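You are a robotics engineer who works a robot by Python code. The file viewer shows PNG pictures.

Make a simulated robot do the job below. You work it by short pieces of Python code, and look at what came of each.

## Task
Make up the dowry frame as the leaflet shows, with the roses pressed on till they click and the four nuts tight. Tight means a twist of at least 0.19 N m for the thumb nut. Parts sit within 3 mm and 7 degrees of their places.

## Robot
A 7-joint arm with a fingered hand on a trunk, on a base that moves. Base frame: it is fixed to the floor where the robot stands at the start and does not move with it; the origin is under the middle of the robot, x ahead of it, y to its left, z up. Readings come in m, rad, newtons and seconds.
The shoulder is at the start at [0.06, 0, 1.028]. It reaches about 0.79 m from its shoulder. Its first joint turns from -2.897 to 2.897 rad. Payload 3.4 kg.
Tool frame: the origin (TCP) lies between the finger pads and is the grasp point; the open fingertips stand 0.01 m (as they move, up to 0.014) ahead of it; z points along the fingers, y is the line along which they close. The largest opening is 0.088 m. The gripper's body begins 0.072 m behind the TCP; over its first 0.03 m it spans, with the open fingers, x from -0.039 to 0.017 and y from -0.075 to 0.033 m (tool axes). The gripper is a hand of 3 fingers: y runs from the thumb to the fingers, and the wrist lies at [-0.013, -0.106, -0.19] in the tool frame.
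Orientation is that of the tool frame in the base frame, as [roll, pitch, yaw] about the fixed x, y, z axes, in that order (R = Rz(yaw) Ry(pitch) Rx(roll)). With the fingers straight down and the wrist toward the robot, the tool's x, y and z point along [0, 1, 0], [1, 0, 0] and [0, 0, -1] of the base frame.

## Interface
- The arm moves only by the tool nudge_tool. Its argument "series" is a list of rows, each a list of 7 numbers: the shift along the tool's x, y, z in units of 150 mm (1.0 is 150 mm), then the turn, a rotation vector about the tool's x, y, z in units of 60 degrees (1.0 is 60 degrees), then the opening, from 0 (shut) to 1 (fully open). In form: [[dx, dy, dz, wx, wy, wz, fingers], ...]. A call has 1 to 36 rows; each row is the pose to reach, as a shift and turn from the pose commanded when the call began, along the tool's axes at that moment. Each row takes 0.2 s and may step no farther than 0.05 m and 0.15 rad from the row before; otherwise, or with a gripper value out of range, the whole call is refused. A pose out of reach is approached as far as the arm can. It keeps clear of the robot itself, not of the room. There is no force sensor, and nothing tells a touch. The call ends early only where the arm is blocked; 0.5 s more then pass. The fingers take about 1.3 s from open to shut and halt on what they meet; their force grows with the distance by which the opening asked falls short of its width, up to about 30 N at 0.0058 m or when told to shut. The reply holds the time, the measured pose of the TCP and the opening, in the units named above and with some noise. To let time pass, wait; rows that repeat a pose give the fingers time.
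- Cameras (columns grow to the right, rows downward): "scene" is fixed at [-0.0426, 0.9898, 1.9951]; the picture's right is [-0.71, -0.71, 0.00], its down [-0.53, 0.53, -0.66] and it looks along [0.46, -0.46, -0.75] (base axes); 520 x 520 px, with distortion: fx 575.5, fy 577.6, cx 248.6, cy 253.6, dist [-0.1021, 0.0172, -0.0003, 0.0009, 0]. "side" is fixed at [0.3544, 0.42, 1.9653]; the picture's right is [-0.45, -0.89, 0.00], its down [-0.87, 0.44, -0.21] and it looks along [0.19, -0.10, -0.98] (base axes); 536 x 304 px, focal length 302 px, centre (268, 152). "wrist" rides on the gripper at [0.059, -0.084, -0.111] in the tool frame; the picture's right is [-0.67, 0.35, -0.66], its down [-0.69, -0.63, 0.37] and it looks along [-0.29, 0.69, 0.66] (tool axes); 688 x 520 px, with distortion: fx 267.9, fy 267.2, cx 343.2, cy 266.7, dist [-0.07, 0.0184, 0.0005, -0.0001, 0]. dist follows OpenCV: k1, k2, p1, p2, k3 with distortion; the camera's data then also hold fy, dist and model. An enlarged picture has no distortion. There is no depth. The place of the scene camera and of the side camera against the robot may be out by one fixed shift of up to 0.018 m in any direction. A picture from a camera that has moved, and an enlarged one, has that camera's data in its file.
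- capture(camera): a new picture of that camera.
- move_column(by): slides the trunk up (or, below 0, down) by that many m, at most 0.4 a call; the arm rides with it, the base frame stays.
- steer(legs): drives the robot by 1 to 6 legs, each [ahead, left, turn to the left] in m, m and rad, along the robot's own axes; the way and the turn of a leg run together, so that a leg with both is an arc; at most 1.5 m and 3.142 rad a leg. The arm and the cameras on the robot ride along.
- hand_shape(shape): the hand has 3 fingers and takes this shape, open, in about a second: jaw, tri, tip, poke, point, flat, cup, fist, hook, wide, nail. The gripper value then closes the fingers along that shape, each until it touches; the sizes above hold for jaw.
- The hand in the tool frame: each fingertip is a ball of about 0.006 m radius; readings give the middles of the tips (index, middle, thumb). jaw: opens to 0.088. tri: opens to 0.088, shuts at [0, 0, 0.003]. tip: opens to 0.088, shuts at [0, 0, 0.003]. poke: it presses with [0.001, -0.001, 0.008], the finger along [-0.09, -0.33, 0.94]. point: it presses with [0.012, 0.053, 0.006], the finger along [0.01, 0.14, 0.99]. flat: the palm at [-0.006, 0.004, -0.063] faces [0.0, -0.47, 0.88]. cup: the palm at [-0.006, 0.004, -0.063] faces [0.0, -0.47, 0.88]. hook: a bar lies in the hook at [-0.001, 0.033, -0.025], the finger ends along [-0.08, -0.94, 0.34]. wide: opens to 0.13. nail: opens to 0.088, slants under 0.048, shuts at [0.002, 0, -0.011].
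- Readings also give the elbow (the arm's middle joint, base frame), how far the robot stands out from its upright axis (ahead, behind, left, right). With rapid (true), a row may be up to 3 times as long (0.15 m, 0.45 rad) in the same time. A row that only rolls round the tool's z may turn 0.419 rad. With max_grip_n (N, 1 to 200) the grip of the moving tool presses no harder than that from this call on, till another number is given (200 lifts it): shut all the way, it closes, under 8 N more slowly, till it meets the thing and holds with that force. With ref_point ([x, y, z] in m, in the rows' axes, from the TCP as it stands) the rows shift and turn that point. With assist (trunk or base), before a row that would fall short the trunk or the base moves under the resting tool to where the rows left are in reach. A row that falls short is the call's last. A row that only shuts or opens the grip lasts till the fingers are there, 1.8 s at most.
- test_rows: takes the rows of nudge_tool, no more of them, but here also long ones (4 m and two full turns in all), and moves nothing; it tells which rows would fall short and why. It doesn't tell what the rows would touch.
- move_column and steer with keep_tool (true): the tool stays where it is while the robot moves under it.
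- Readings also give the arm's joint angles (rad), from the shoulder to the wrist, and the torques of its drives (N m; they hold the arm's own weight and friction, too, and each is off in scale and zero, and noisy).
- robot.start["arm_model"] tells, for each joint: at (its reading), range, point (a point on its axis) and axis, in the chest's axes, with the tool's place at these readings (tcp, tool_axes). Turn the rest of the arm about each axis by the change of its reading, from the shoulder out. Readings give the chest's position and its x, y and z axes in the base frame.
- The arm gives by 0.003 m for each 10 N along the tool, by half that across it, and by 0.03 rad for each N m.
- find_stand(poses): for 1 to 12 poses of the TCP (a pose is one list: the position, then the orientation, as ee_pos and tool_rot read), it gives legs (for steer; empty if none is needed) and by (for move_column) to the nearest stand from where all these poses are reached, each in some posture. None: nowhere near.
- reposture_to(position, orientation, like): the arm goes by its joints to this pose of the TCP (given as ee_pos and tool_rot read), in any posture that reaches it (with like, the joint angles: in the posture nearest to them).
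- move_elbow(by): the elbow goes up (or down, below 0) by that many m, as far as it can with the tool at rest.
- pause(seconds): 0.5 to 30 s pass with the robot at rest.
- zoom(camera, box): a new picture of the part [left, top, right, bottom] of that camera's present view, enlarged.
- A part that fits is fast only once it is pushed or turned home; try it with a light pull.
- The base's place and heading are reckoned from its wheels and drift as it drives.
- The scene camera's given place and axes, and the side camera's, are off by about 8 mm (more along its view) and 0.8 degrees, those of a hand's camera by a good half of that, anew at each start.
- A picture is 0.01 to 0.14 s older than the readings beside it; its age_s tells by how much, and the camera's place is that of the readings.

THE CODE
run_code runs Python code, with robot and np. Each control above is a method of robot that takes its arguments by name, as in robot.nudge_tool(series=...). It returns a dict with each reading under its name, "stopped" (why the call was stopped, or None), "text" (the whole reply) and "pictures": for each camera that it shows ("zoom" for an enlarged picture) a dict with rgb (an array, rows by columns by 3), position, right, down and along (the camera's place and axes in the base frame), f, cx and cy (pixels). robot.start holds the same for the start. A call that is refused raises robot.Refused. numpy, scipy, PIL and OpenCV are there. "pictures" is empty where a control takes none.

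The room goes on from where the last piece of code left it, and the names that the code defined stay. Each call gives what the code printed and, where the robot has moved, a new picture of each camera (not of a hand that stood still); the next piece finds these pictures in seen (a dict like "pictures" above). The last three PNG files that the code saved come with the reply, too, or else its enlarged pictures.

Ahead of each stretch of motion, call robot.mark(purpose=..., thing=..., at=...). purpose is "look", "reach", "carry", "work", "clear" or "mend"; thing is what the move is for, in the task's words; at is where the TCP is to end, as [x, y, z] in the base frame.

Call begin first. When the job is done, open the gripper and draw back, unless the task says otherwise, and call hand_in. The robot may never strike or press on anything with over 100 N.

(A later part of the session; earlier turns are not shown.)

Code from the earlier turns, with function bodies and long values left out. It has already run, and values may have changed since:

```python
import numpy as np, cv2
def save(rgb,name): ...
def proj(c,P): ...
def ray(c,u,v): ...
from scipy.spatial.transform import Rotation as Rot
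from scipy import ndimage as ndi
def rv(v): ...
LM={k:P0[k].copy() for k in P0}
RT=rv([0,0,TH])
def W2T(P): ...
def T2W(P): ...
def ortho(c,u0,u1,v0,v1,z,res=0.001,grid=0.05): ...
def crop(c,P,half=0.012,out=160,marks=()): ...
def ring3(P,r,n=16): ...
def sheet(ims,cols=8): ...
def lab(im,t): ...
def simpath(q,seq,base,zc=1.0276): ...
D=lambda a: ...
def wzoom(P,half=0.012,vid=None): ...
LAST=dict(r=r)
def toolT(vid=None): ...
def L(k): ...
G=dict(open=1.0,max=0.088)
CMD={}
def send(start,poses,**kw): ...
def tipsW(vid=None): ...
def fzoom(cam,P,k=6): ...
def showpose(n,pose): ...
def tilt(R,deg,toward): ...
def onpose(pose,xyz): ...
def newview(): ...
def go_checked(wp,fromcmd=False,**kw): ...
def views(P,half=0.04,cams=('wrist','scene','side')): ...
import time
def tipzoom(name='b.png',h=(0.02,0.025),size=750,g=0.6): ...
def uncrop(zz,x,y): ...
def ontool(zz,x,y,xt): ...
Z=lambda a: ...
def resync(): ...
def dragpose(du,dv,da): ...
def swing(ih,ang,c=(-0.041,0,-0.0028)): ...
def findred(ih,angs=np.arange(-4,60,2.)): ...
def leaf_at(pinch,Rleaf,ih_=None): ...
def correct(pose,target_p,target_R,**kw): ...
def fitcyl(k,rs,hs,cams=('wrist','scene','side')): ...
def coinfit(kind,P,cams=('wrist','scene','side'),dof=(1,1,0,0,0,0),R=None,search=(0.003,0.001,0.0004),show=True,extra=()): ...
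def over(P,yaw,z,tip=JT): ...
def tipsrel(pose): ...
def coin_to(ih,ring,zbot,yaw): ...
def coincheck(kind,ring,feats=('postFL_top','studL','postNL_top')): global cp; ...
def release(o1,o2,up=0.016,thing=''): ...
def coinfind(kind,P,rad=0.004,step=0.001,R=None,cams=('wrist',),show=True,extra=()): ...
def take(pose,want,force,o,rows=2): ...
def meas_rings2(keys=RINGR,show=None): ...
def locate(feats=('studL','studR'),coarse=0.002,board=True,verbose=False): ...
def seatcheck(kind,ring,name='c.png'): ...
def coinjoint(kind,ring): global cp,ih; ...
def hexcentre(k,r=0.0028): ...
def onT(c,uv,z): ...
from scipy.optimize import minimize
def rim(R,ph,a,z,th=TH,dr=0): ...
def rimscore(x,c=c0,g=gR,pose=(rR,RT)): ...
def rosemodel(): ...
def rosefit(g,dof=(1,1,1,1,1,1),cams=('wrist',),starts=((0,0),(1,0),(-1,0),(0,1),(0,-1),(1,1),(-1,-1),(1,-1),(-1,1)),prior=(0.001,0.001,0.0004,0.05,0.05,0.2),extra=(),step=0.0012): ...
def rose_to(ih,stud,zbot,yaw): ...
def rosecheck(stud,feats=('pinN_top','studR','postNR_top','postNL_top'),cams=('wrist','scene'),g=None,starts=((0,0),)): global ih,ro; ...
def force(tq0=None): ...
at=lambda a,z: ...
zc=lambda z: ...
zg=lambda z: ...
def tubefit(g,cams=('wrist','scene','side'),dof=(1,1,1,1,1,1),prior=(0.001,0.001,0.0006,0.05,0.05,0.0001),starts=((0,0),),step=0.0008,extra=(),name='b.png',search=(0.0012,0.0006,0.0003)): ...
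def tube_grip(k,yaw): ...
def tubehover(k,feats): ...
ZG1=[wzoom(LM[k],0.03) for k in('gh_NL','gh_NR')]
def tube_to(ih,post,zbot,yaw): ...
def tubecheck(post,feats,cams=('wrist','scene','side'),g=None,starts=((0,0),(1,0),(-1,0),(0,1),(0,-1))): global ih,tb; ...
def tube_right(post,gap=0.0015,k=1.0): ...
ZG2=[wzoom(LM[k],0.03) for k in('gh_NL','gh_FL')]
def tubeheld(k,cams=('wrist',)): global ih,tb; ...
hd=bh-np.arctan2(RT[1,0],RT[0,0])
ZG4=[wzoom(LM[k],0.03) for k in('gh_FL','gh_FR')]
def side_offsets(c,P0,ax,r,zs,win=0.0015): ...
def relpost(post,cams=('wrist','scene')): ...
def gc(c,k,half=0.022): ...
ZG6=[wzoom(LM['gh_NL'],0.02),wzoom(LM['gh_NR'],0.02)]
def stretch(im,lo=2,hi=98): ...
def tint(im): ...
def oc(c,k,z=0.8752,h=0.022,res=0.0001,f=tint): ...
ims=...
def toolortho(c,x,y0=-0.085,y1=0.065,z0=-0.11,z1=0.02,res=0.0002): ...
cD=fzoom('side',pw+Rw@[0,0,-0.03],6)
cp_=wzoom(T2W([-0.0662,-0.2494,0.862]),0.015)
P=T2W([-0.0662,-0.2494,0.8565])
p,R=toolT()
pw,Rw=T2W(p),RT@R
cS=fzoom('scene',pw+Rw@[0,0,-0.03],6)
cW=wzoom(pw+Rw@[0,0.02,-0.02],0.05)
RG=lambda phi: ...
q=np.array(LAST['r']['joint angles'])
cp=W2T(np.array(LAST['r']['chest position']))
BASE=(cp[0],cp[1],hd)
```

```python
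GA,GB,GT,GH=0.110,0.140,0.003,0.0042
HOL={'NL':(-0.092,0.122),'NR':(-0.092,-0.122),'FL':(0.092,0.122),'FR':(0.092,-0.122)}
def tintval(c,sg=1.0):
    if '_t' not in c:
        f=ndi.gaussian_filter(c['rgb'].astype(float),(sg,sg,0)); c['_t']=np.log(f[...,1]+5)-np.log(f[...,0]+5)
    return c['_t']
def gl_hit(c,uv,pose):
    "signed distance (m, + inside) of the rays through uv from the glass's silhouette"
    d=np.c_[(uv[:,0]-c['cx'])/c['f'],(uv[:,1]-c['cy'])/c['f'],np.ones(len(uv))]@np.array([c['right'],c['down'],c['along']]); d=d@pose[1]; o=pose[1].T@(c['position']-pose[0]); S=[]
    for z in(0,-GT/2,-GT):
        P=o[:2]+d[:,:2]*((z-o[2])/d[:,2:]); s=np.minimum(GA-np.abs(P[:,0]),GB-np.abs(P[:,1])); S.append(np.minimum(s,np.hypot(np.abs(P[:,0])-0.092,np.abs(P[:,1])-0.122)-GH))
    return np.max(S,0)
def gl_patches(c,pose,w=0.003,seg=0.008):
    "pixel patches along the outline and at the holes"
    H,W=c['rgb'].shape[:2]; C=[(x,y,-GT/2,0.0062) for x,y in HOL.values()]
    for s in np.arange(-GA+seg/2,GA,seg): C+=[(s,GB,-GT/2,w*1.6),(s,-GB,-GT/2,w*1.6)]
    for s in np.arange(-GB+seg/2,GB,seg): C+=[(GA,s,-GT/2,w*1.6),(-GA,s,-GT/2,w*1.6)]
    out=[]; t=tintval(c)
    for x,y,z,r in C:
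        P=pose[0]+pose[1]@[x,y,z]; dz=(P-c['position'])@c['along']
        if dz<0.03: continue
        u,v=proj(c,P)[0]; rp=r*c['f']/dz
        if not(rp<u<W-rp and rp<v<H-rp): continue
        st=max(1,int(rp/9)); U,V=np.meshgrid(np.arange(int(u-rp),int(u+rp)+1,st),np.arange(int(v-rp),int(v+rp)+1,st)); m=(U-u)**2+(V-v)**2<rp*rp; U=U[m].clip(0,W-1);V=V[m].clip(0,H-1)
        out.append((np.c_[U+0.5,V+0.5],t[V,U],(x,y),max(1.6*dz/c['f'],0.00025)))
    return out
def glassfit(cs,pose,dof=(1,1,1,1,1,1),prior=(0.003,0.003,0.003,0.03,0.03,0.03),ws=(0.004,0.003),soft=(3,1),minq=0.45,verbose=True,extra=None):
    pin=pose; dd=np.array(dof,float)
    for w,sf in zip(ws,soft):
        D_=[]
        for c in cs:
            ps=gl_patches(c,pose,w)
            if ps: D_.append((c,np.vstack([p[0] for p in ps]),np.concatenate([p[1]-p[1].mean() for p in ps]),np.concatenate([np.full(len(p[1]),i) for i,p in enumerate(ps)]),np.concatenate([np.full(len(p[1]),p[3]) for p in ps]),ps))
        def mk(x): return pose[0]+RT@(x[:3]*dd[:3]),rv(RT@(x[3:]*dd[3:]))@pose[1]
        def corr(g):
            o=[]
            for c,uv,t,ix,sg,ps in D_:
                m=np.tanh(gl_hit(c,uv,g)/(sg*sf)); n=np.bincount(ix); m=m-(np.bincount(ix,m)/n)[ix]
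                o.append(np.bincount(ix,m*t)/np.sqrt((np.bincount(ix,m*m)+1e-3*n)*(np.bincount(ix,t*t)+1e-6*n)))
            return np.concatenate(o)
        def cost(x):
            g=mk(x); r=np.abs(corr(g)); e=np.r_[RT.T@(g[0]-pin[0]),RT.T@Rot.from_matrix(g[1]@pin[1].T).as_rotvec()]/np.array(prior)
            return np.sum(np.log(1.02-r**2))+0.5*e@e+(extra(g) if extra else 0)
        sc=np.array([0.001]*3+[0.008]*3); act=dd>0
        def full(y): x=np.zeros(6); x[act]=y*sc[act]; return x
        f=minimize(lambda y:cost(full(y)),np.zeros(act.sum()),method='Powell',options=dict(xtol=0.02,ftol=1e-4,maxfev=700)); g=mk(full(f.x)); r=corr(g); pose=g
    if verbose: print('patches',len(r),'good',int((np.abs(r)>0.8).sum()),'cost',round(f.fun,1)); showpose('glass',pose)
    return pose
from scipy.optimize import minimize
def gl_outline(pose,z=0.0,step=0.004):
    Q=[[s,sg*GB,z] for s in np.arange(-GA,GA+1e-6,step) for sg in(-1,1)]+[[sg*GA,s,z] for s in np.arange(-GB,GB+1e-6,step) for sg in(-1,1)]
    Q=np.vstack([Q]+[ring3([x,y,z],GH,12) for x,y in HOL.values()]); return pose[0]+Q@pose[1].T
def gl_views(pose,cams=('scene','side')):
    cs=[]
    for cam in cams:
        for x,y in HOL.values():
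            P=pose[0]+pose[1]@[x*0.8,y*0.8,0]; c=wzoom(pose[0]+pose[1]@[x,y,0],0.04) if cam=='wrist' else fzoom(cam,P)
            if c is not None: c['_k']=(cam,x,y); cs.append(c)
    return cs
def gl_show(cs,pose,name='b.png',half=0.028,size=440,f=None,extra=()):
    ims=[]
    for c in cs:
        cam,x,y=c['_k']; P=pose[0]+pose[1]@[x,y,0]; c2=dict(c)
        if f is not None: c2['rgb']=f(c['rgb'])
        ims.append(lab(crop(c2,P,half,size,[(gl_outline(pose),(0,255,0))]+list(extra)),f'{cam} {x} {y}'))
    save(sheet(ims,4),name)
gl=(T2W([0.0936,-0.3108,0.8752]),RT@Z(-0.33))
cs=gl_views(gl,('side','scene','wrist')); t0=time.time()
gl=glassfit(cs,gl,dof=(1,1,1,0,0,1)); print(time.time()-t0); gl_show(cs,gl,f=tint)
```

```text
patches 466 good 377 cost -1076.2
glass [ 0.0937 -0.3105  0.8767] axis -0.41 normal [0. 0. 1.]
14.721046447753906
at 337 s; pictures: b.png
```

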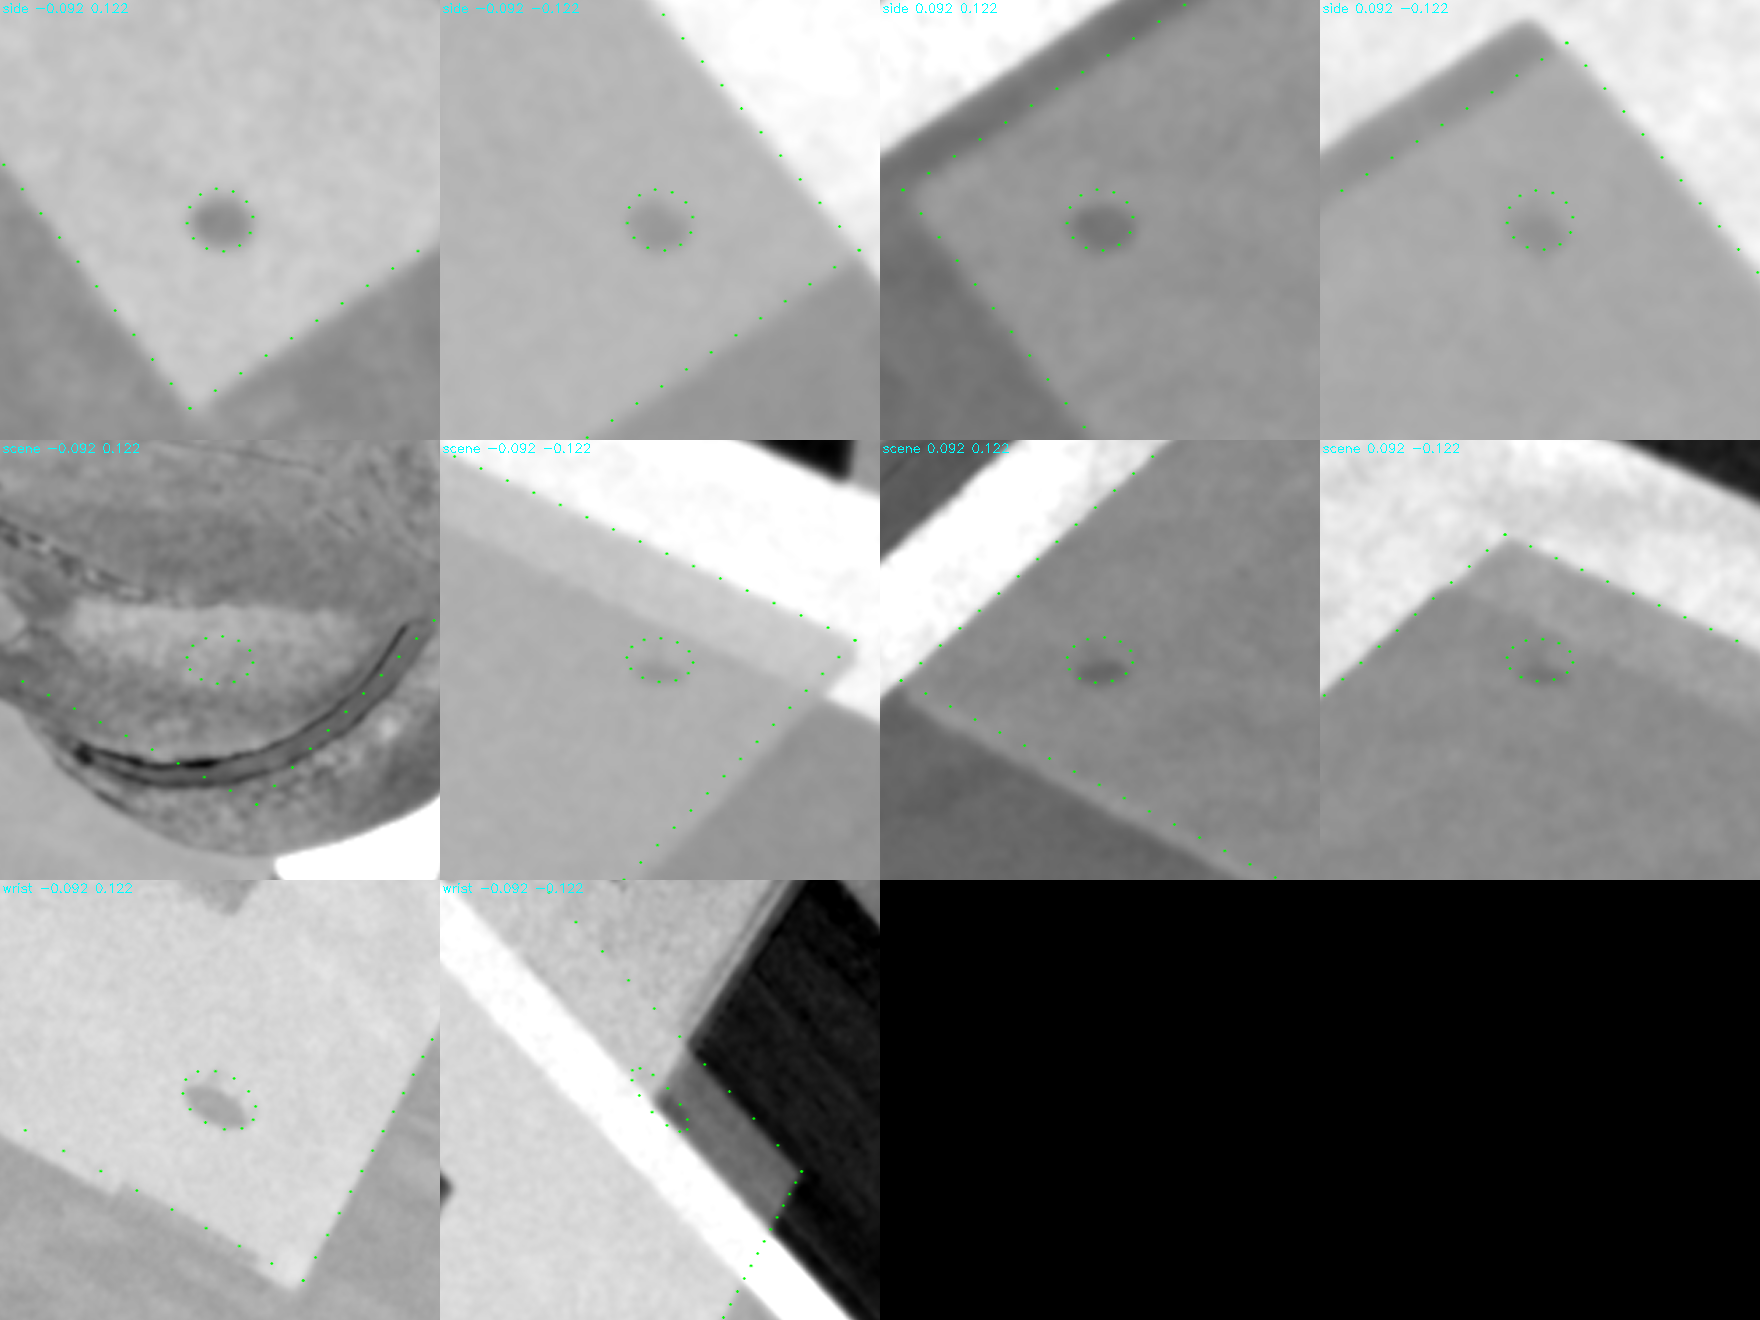

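```python
csg=cs
for GT in(0.002,0.003,0.004):
    g=glassfit(csg,(gl[0]+[0,0,(GT-0.003)/2],gl[1]),dof=(1,1,1,0,0,1),ws=(0.003,),soft=(1,)); print(GT)
GT=0.003
c=wzoom(T2W([0.015,-0.24,0.865]),0.02); cs2=fzoom('scene',T2W([0.015,-0.385,0.865]))
save(sheet([stretch(crop(c,T2W([0.015,-0.24,0.865]),0.022,700,[(T2W(np.array([[0.0145,-0.232,z] for z in np.arange(0.8565,0.8766,0.002)])),(0,255,0))]),0.1,99.9),stretch(crop(cs2,T2W([0.015,-0.385,0.865]),0.022,700,[(T2W(np.array([[0.0135,-0.377,z] for z in np.arange(0.8565,0.8766,0.002)])),(0,255,0))]),0.1,99.9)],2),'a.png')
```

```text
patches 466 good 364 cost -1050.8
glass [ 0.0936 -0.3105  0.8767] axis -0.41 normal [0. 0. 1.]
0.002
patches 466 good 378 cost -1076.9
glass [ 0.0937 -0.3105  0.8767] axis -0.41 normal [0. 0. 1.]
0.003
patches 466 good 377 cost -1082.7
glass [ 0.0938 -0.3106  0.8767] axis -0.37 normal [0. 0. 1.]
0.004
at 337 s; pictures: a.png
```

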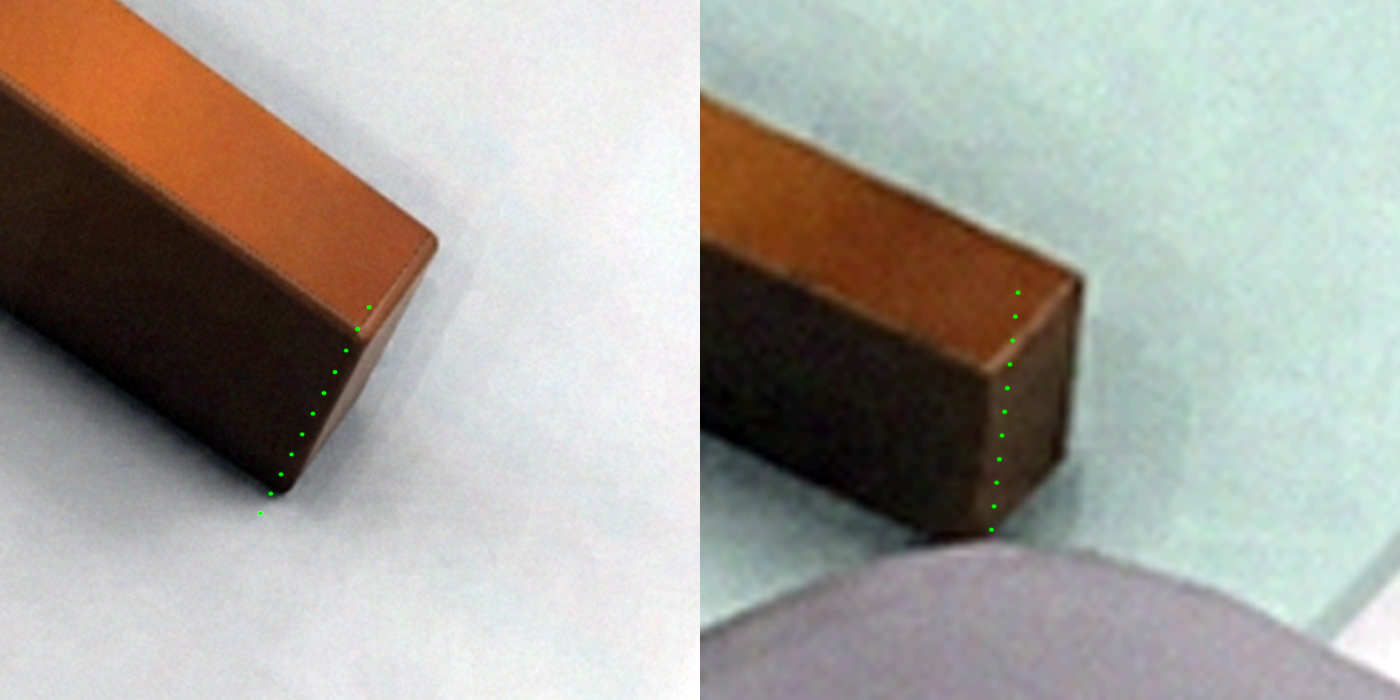

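```python
GT=0.0038; gl=g
def RG(phi,hdg=-0.4): return Z(hdg)@tilt(D(-180),90-phi,0)
def Fp(o): return np.array([-0.0017,0.006+0.0435*o,0.0033])
def atF(F,phi,o,hdg=-0.4): R=RG(phi,hdg); return (np.array(F,float)-R@Fp(o),R,o)
E0=onpose(gl,[-GA,0,-GT]); print('near edge, underside',E0)
hov=atF([E0[0]-0.012,E0[1],0.876],55,0.35)
robot.mark(purpose='reach',thing='glass',at=list(T2W(atF([E0[0]+0.012,E0[1],0.865],43,0.35)[0])))
go_checked([(np.r_[CMD['p'][:2],0.948],D(-112),0.35),(np.array([-0.05,-0.225,0.95]),tilt(D(-150),17,0),0.35),(hov[0]+[0,0.003,0.028],hov[1],0.35),hov],fromcmd=True,v=0.035,w=0.125)
tw=tipsW(); print(W2T(tw))
P=tw[:2].mean(0)
cs=[c for c in views(P,0.045) if c is not None]
save(sheet([crop(c,P,0.045,600,[(np.vstack([ring3(t,0.006,16) for t in tw]),(255,255,0)),(gl_outline(gl),(0,255,0))]) for c in cs],3),'a.png')
```

```text
near edge, underside [-0.01623942 -0.30987786  0.87293207]
t 339.8 tool [-0.0135 -0.3137  0.8905] yaw 179.73 z [ 0.576 -0.008 -0.817] | err mm [-0.79 -2.04 -0.41] mrad [-4.1 -3.6 -0.7] gap 0.0304 q [ 0.83  1.04 -0.07  0.72  0.03  1.4   2.27] tips [[0.0061, 0.0211, 0.0031], [-0.0088, 0.021, 0.0035], [-0.0001, -0.0217, 0.0027]]
[[-0.02904887 -0.31976637  0.87579042]
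 [-0.02862269 -0.30487041  0.87546039]
 [ 0.00573851 -0.31372999  0.90076721]]
at 340 s; pictures: scene, wrist, side, a.png
```

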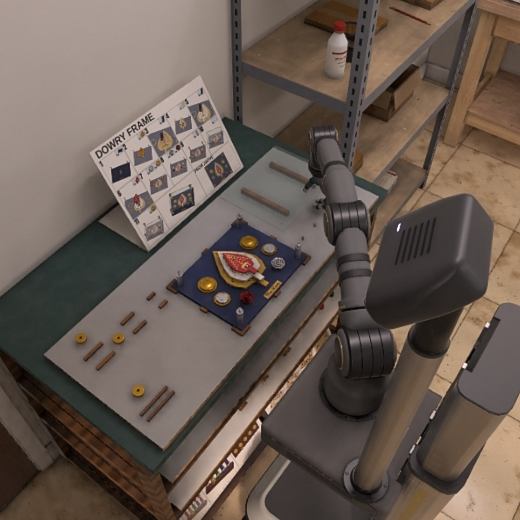

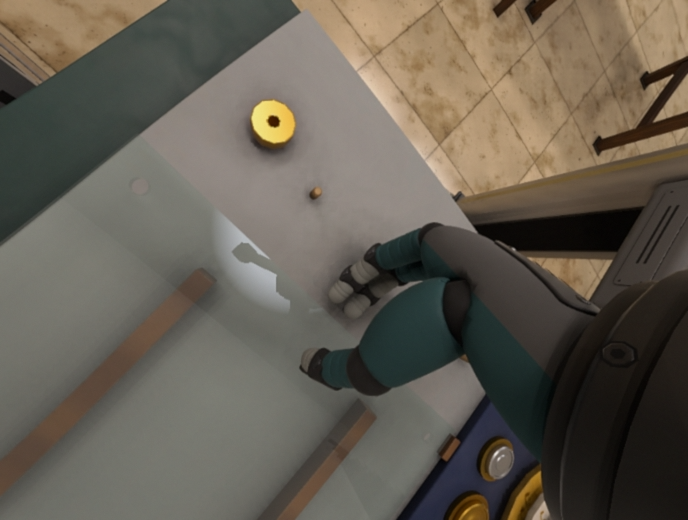

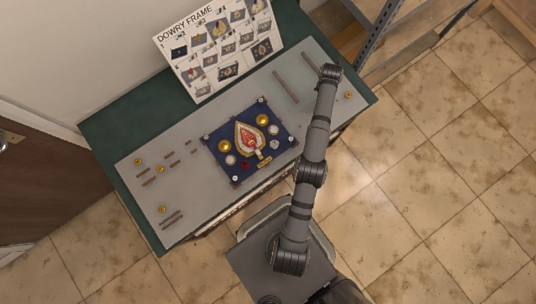

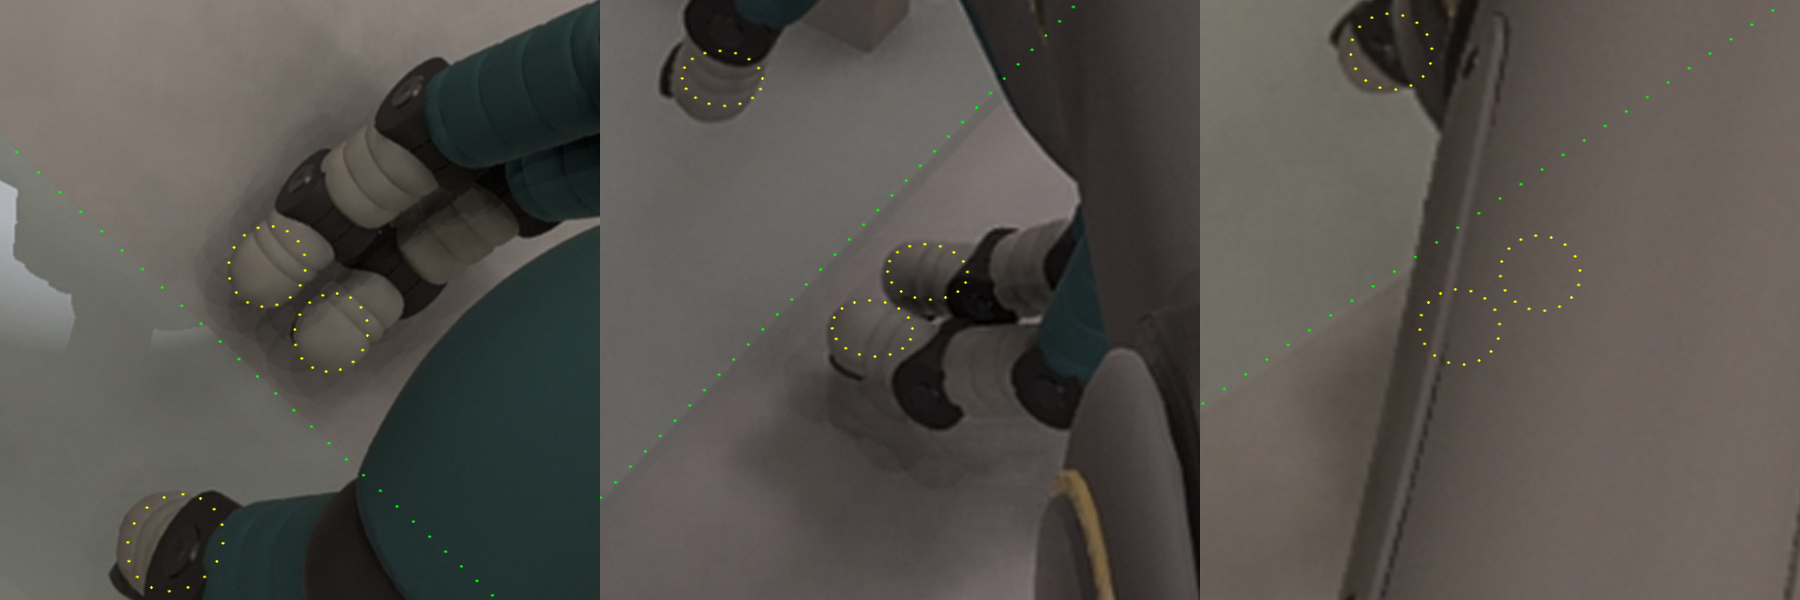

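```python
locate(('nut4',)); tw=tipsW(); print(W2T(tw).round(4))
cw=[wzoom(gl[0]+gl[1]@np.array(x),0.04) for x in([-0.092,-0.122,0],[-0.092,0.122,0],[-0.11,-0.04,0],[0,-0.14,0])]; cw=[c for c in cw if c is not None]
gw=glassfit(cw,gl,dof=(1,1,1,0,0,1),ws=(0.003,0.003),soft=(2,1))
print('tips rel. to near edge underside',((W2T(tw)-onpose(gw,[-GA,0,-GT]))*1000).round(1))
zz=(cs[1],P,0.045,600)
for nm,(x,y),dv in(('DIP',(332,386),0.007),('PIP',(452,386),0.009)):
    o,d=ray(cs[1],*uncrop(zz,x,y)); o=W2T(o); d=RT.T@d; vv=W2T(tw[1])[1]+dv; Q=o+d*(vv-o[1])/d[1]; print(nm,((Q-W2T(tw[1]))*1000).round(1))
```

```text
t 339.8 tool [-0.0133 -0.3129  0.8906] yaw 179.67 z [ 0.577 -0.007 -0.817] | err mm [-0.56 -1.24 -0.25] mrad [-3.4 -3.7 -1.1] gap 0.0304 q [ 0.83  1.04 -0.07  0.72  0.03  1.4   2.27] tips [[0.0061, 0.0211, 0.0031], [-0.0088, 0.021, 0.0035], [-0.0001, -0.0217, 0.0027]]
[[-0.0288 -0.319   0.8759]
 [-0.0284 -0.3041  0.8756]
 [ 0.006  -0.3129  0.9009]]
patches 83 good 66 cost -199.1
glass [ 0.0936 -0.3109  0.8757] axis -0.39 normal [0. 0. 1.]
tips rel. to near edge underside [[-12.4  -8.8   4. ]
 [-12.    6.1   3.7]
 [ 22.3  -2.8  29. ]]
DIP [-15.4   7.    2.8]
PIP [-35.9   9.   16.3]
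at 340 s; pictures: a.png
```

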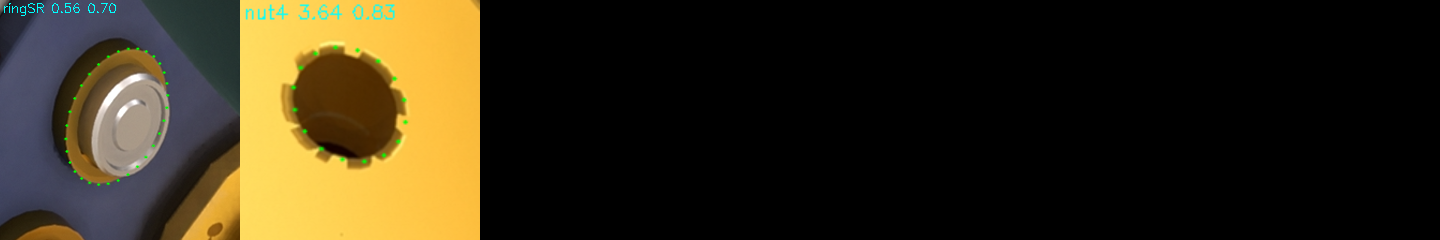

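```python
Fm=W2T(tw[:2].mean(0)); Fc=CMD['p']+CMD['R']@Fp(0.35); off=Fc-Fm; print('cmd - true',off*1000)
tq0=np.array(LAST['r']['joint torques'])
vE=E0[1]-0.0003
sc_=[atF(np.array([E0[0]+du,vE,z])+off,ph,0.35) for du,z,ph in[(-0.0115,0.8655,54),(-0.004,0.8648,49),(0.005,0.8648,45.5),(0.012,0.8650,43)]]
go_checked(sc_,fromcmd=True,v=0.007,w=0.05,smooth=0.1,quiet=True)
def glasslook(g,cams=('wrist',),dof=(1,1,1,1,1,1),pts=([-0.092,-0.122,0],[-0.092,0.122,0],[-0.11,-0.04,0],[0,-0.14,0]),**kw):
    cs=[c for c in [wzoom(g[0]+g[1]@np.array(x,float),0.04) for x in pts] if c is not None] if 'wrist' in cams else []
    cs+=gl_views(g,[c for c in cams if c!='wrist'])
    f=glassfit(cs,g,dof=dof,**kw); tg=(tipsW()-f[0])@f[1]; print('tips in glass (depth, lateral, above top)',np.c_[(tg[:,0]+GA),tg[:,1],tg[:,2]].__mul__(1000).round(1).tolist()); return f,cs
def handpic(name='a.png',half=0.045,g=None,cams=('wrist','scene','side')):
    tw=tipsW(); P=tw[:2].mean(0); cs=[c for c in views(P,half,cams) if c is not None]
    save(sheet([np.clip(255*(crop(c,P,half,600,[(np.vstack([ring3(t,0.006,16) for t in tw]),(255,255,0)),(gl_outline(g or gl),(0,255,0))])/255.)**0.7,0,255).astype(np.uint8) for c in cs],len(cs)),name)
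locate(('nut4',)); force(tq0); gw,_=glasslook(gl,('wrist',),dof=(1,1,1,0,0,1),ws=(0.003,0.003),soft=(2,1)); handpic(g=gw)
```

```text
cmd - true [0.36106981 1.625311   0.21377011]
t 342.2 tool [ 0.006  -0.3122  0.8835] yaw 179.85 z [ 0.731 -0.009 -0.682] | err mm [-2.13 -1.81  0.55] mrad [-5.2  0.7 -1.2] gap 0.0302 q [0.89 0.94 0.   0.95 0.14 1.14 2.21] tips [[0.0051, 0.0204, 0.0032], [-0.0088, 0.021, 0.0035], [0.0002, -0.0227, 0.0032]]
force on tool [-3.8  3.2  0.5] moment [-0.65 -0.51 -0.21] dtq [-0.57  0.63  0.36 -0.81  0.17 -0.1  -0.05]
patches 89 good 67 cost -190.3
glass [ 0.0952 -0.3104  0.8755] axis -0.61 normal [0. 0. 1.]
tips in glass (depth, lateral, above top) [[9.3, -7.9, -9.1], [9.1, 6.0, -9.8], [38.7, -2.7, 22.4]]
at 342 s; pictures: scene, wrist, side, a.png
```

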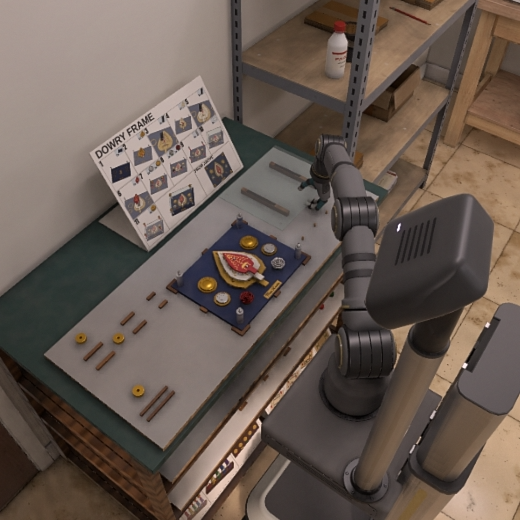

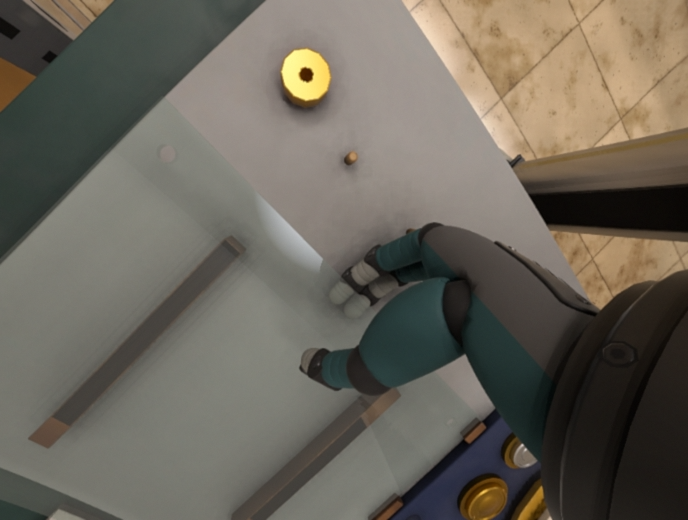

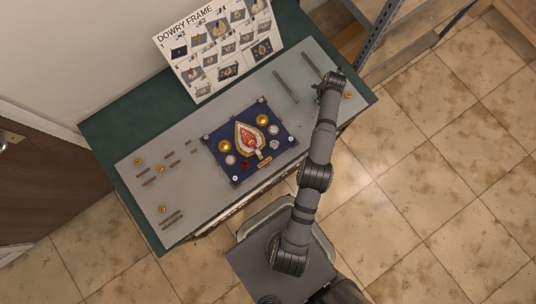

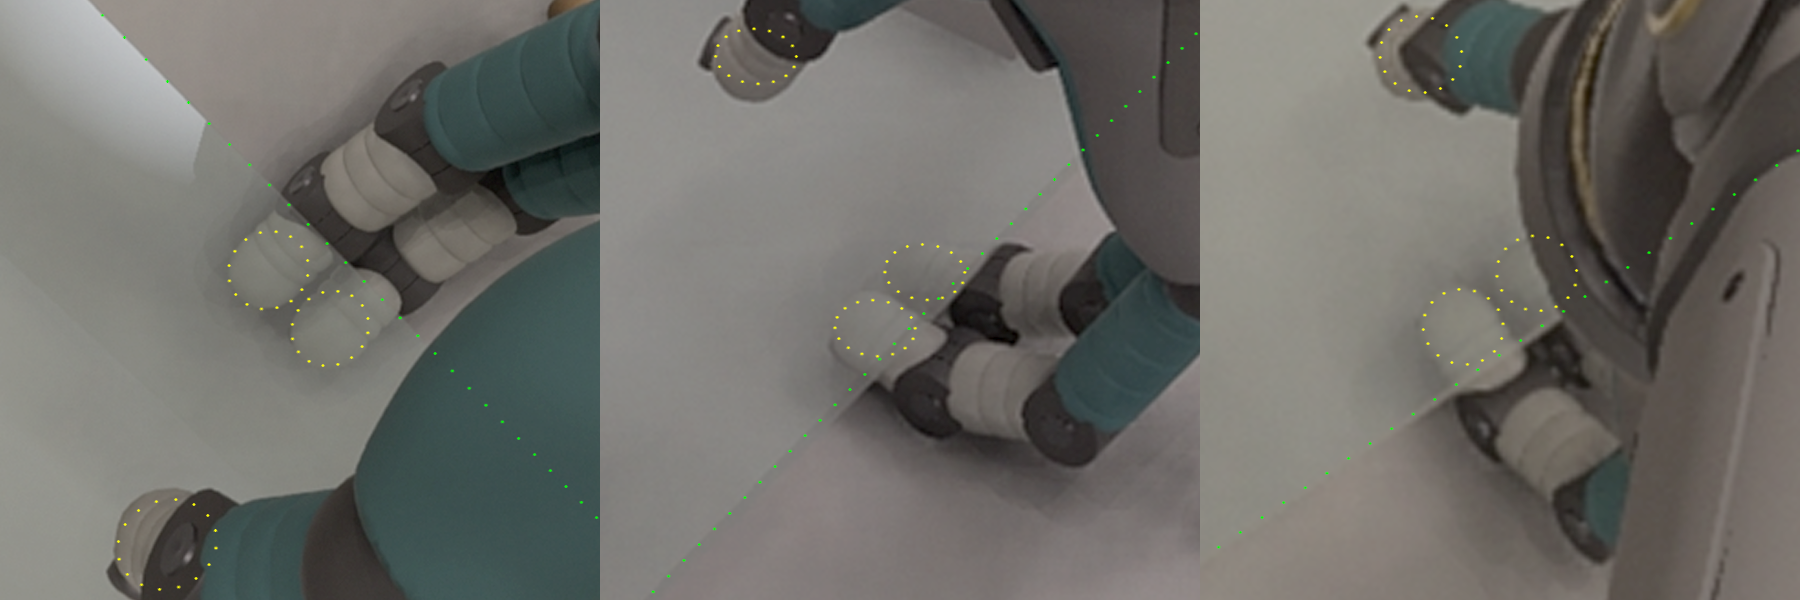

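```python
Fc=CMD['p']+CMD['R']@Fp(0.35)
robot.mark(purpose='carry',thing='glass',at=list(T2W([-0.09,0,0.908])))
piv=np.array([0.174,0.8727]); F1=Fc+[0.0052,0.0003,-0.0011]
ell0=piv[0]-(F1[0]-0.002)
def Farc(sg,ell):
    s=np.radians(sg); return np.array([piv[0]-ell*np.cos(s)-0.006*np.sin(s)+0.002,F1[1],piv[1]+ell*np.sin(s)-0.006*np.cos(s)-0.0005])
wp=[atF(Fc+[0.002,0.0003,-0.0011],43,0.35),atF(F1,43,0.35)]
for sg,ph,o in[(1.5,39,0.33),(4,33,0.29),(7,27,0.24),(10,21,0.19)]:
    wp.append(atF(Farc(sg,ell0-0.006*np.radians(43-ph+sg)),ph,o))
print([ (w_[0]+w_[1]@Fp(w_[2])).round(4) for w_ in wp])
st=(CMD['p'].copy(),CMD['R'],G['open']); send(st,wp); newview(); locate(('nut4',)); force(tq0)
def gl_from(Fw,sg,depth,yaw=-0.5,lat=0.0):
    R=RT@Z(yaw)@rv([0,np.radians(sg),0]); return Fw-R@np.array([-GA+depth,lat,-GT-0.006]),R
g0=gl_from(tipsW()[:2].mean(0),10,0.016,lat=-0.001)
g1,cs=glasslook(g0,('wrist','scene','side'),prior=(0.005,0.003,0.003,0.03,0.04,0.03),ws=(0.006,0.004,0.003),soft=(6,3,1)); handpic(g=g1); gl_show([c for c in cs if '_k' in c],g1,f=tint)
```

```text
[array([-0.0019, -0.3083,  0.8641]), array([ 0.0013, -0.3083,  0.8641]), array([ 0.0018, -0.3083,  0.8708]), array([ 0.0028, -0.3083,  0.8783]), array([ 0.0043, -0.3083,  0.8872]), array([ 0.0062, -0.3083,  0.896 ])]
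t 344.1 tool [ 0.0057 -0.3113  0.9113] yaw 179.99 z [ 0.933 -0.011 -0.36 ] | err mm [-2.54 -1.35  0.75] mrad [-4.1  1.3 -3.7] gap 0.0227 q [1.18 0.77 0.28 1.31 0.38 0.8  1.91] tips [[0.0053, 0.0165, 0.0021], [-0.0088, 0.0181, 0.0025], [-0.0007, -0.0136, 0.0009]]
force on tool [-4.2  4.9  2.7] moment [-0.84  0.42 -0.75] dtq [ 0.2   1.69  1.68 -0.57  0.4  -0.13 -0.04]
patches 597 good 476 cost -1250.6
glass [ 0.1023 -0.3106  0.8868] axis -0.8 normal [ 0.155 -0.002  0.988]
tips in glass (depth, lateral, above top) [[9.4, -7.5, -7.3], [9.4, 6.6, -9.0], [14.6, -1.3, 22.4]]
at 344 s; pictures: scene, wrist, side, a.png, b.png
```

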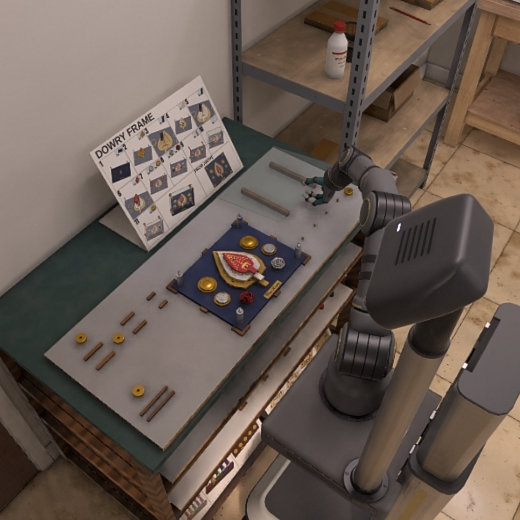

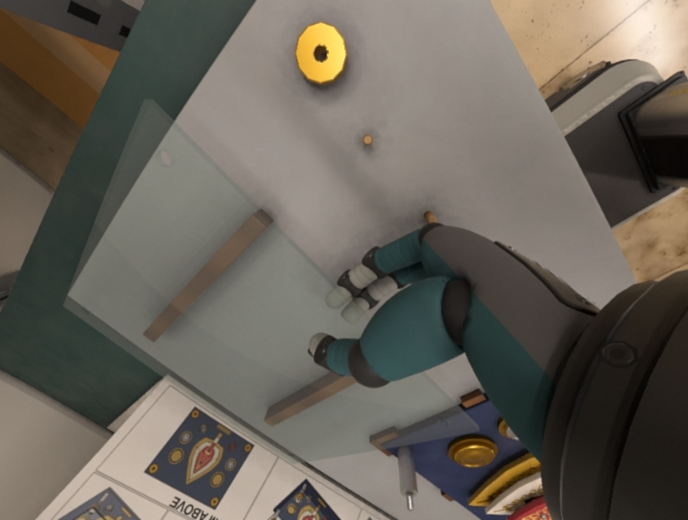

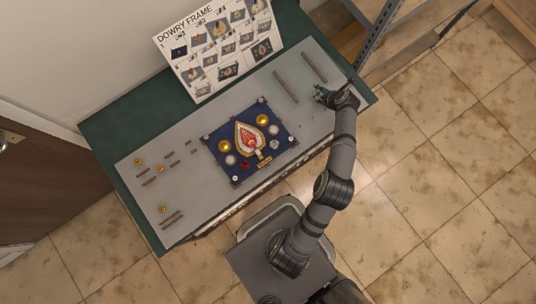

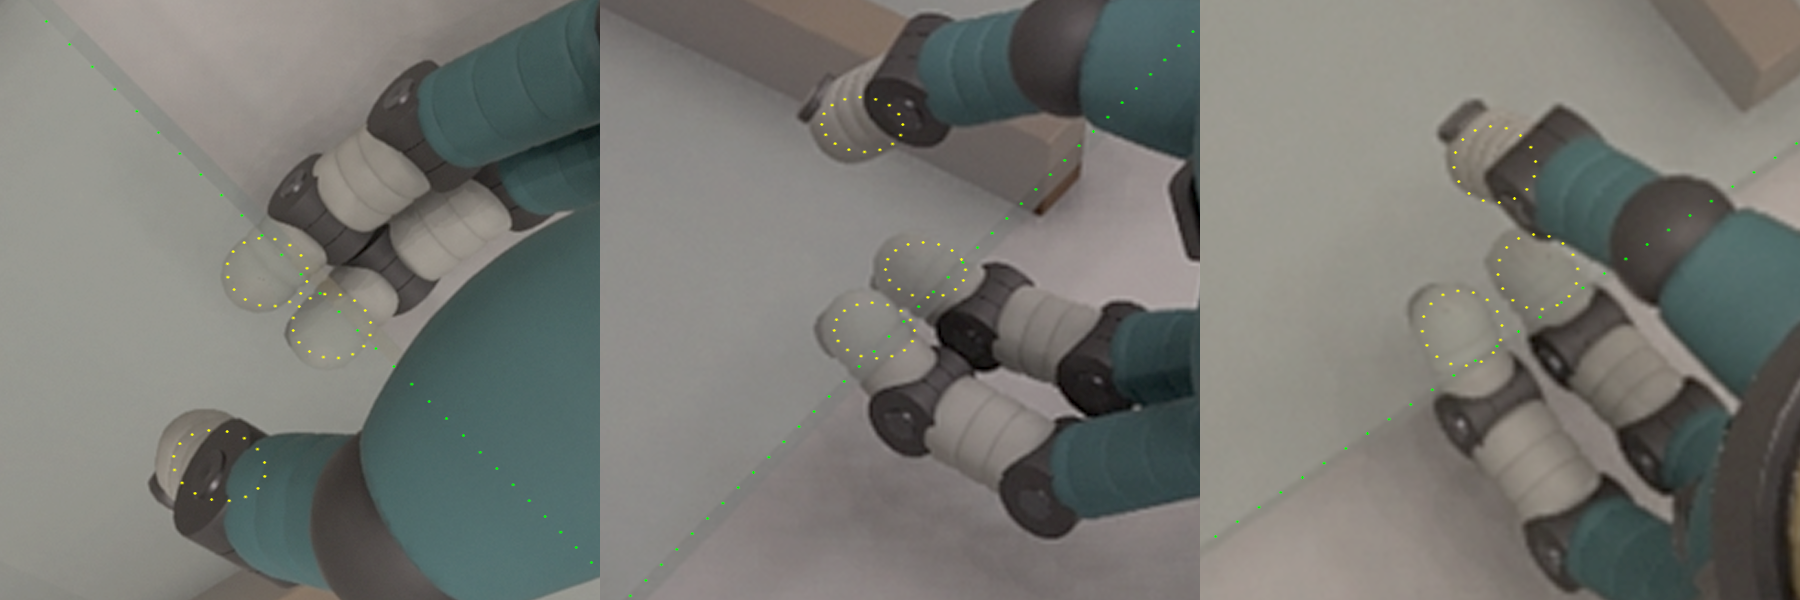

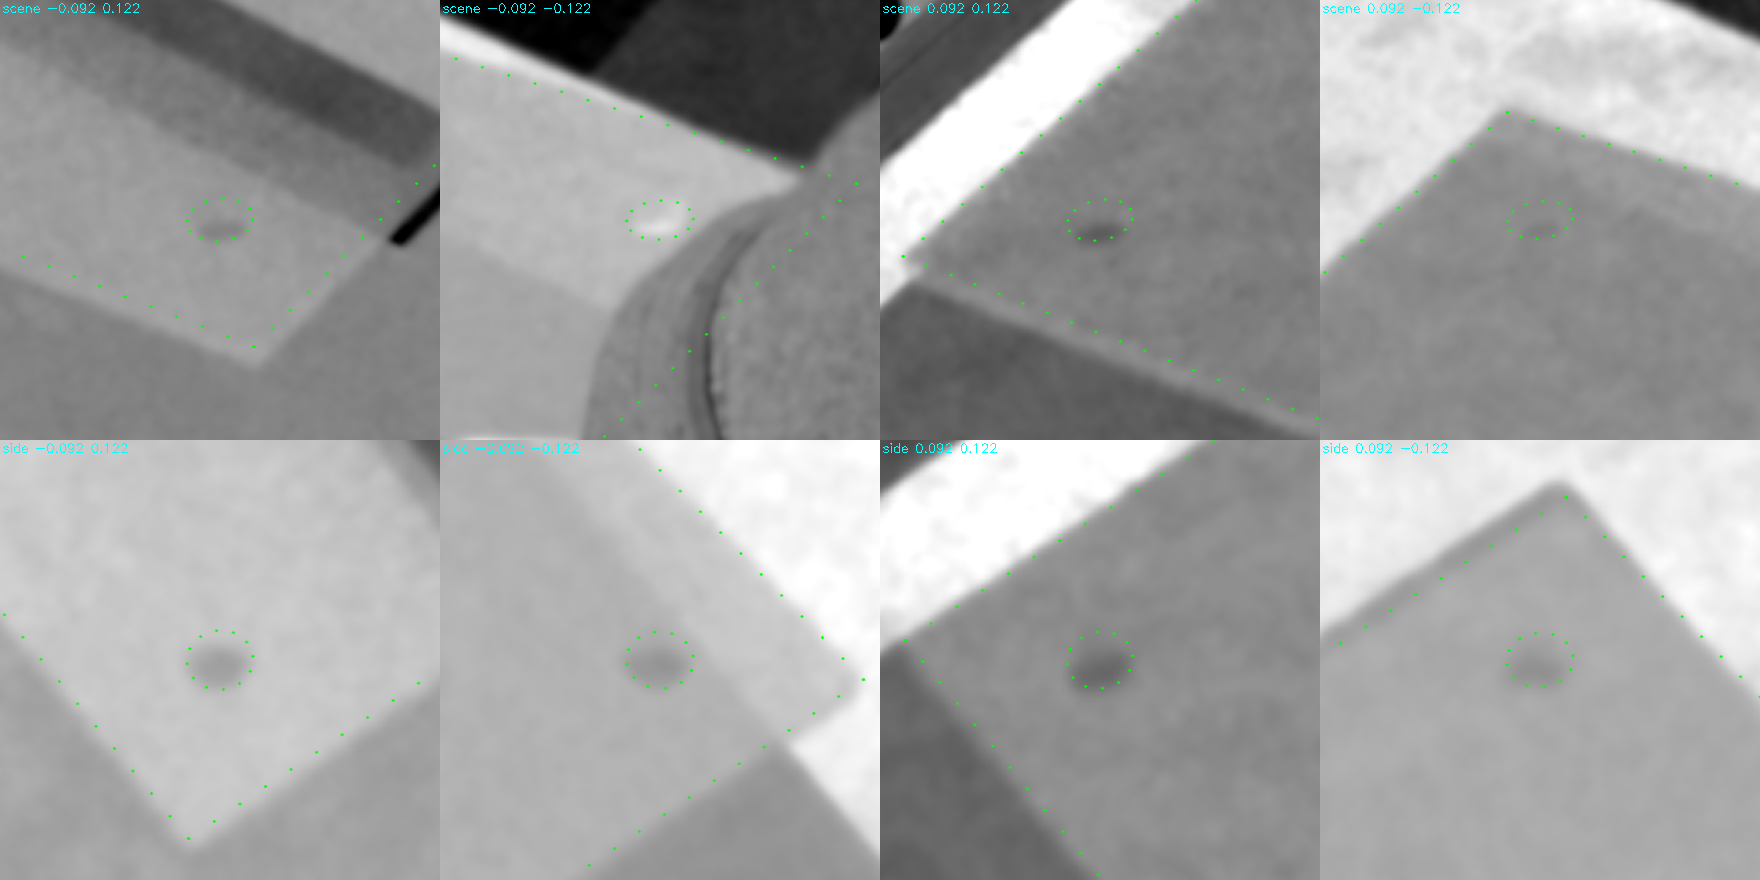

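```python
p0=CMD['p'].copy(); R0=CMD['R']
send((p0,R0,G['open']),[(p0+[-0.002,0,-0.001],R0,0.10),(p0+[-0.004,0,-0.001],R0,0.0),(p0+[-0.004,0,-0.001],R0,0.0)],max_grip_n=20); newview(); locate(('nut4',))
g0=gl_from(tipsW()[:2].mean(0),10.8,0.0094,yaw=-0.8,lat=-0.0005)
g1,cs=glasslook(g0,('wrist','scene','side'),prior=(0.005,0.003,0.003,0.03,0.04,0.03),ws=(0.006,0.004,0.003),soft=(6,3,1)); handpic(g=g1)
```

```text
t 345.4 tool [ 0.0022 -0.3106  0.9094] yaw 179.81 z [ 0.933 -0.012 -0.36 ] | err mm [-2.02 -0.64 -0.18] mrad [-3.3  1.9 -4.9] gap 0.0121 q [1.19 0.77 0.28 1.32 0.38 0.79 1.9 ] tips [[0.0062, 0.0092, 0.0025], [-0.0097, 0.0104, 0.001], [0.0009, -0.0018, -0.0006]]
patches 617 good 498 cost -1325.6
glass [ 0.1    -0.3104  0.8891] axis -0.79 normal [ 0.176 -0.001  0.984]
tips in glass (depth, lateral, above top) [[10.9, -7.8, -6.8], [9.2, 8.1, -7.7], [10.0, -2.4, 4.6]]
at 345 s; pictures: scene, wrist, side, a.png
```

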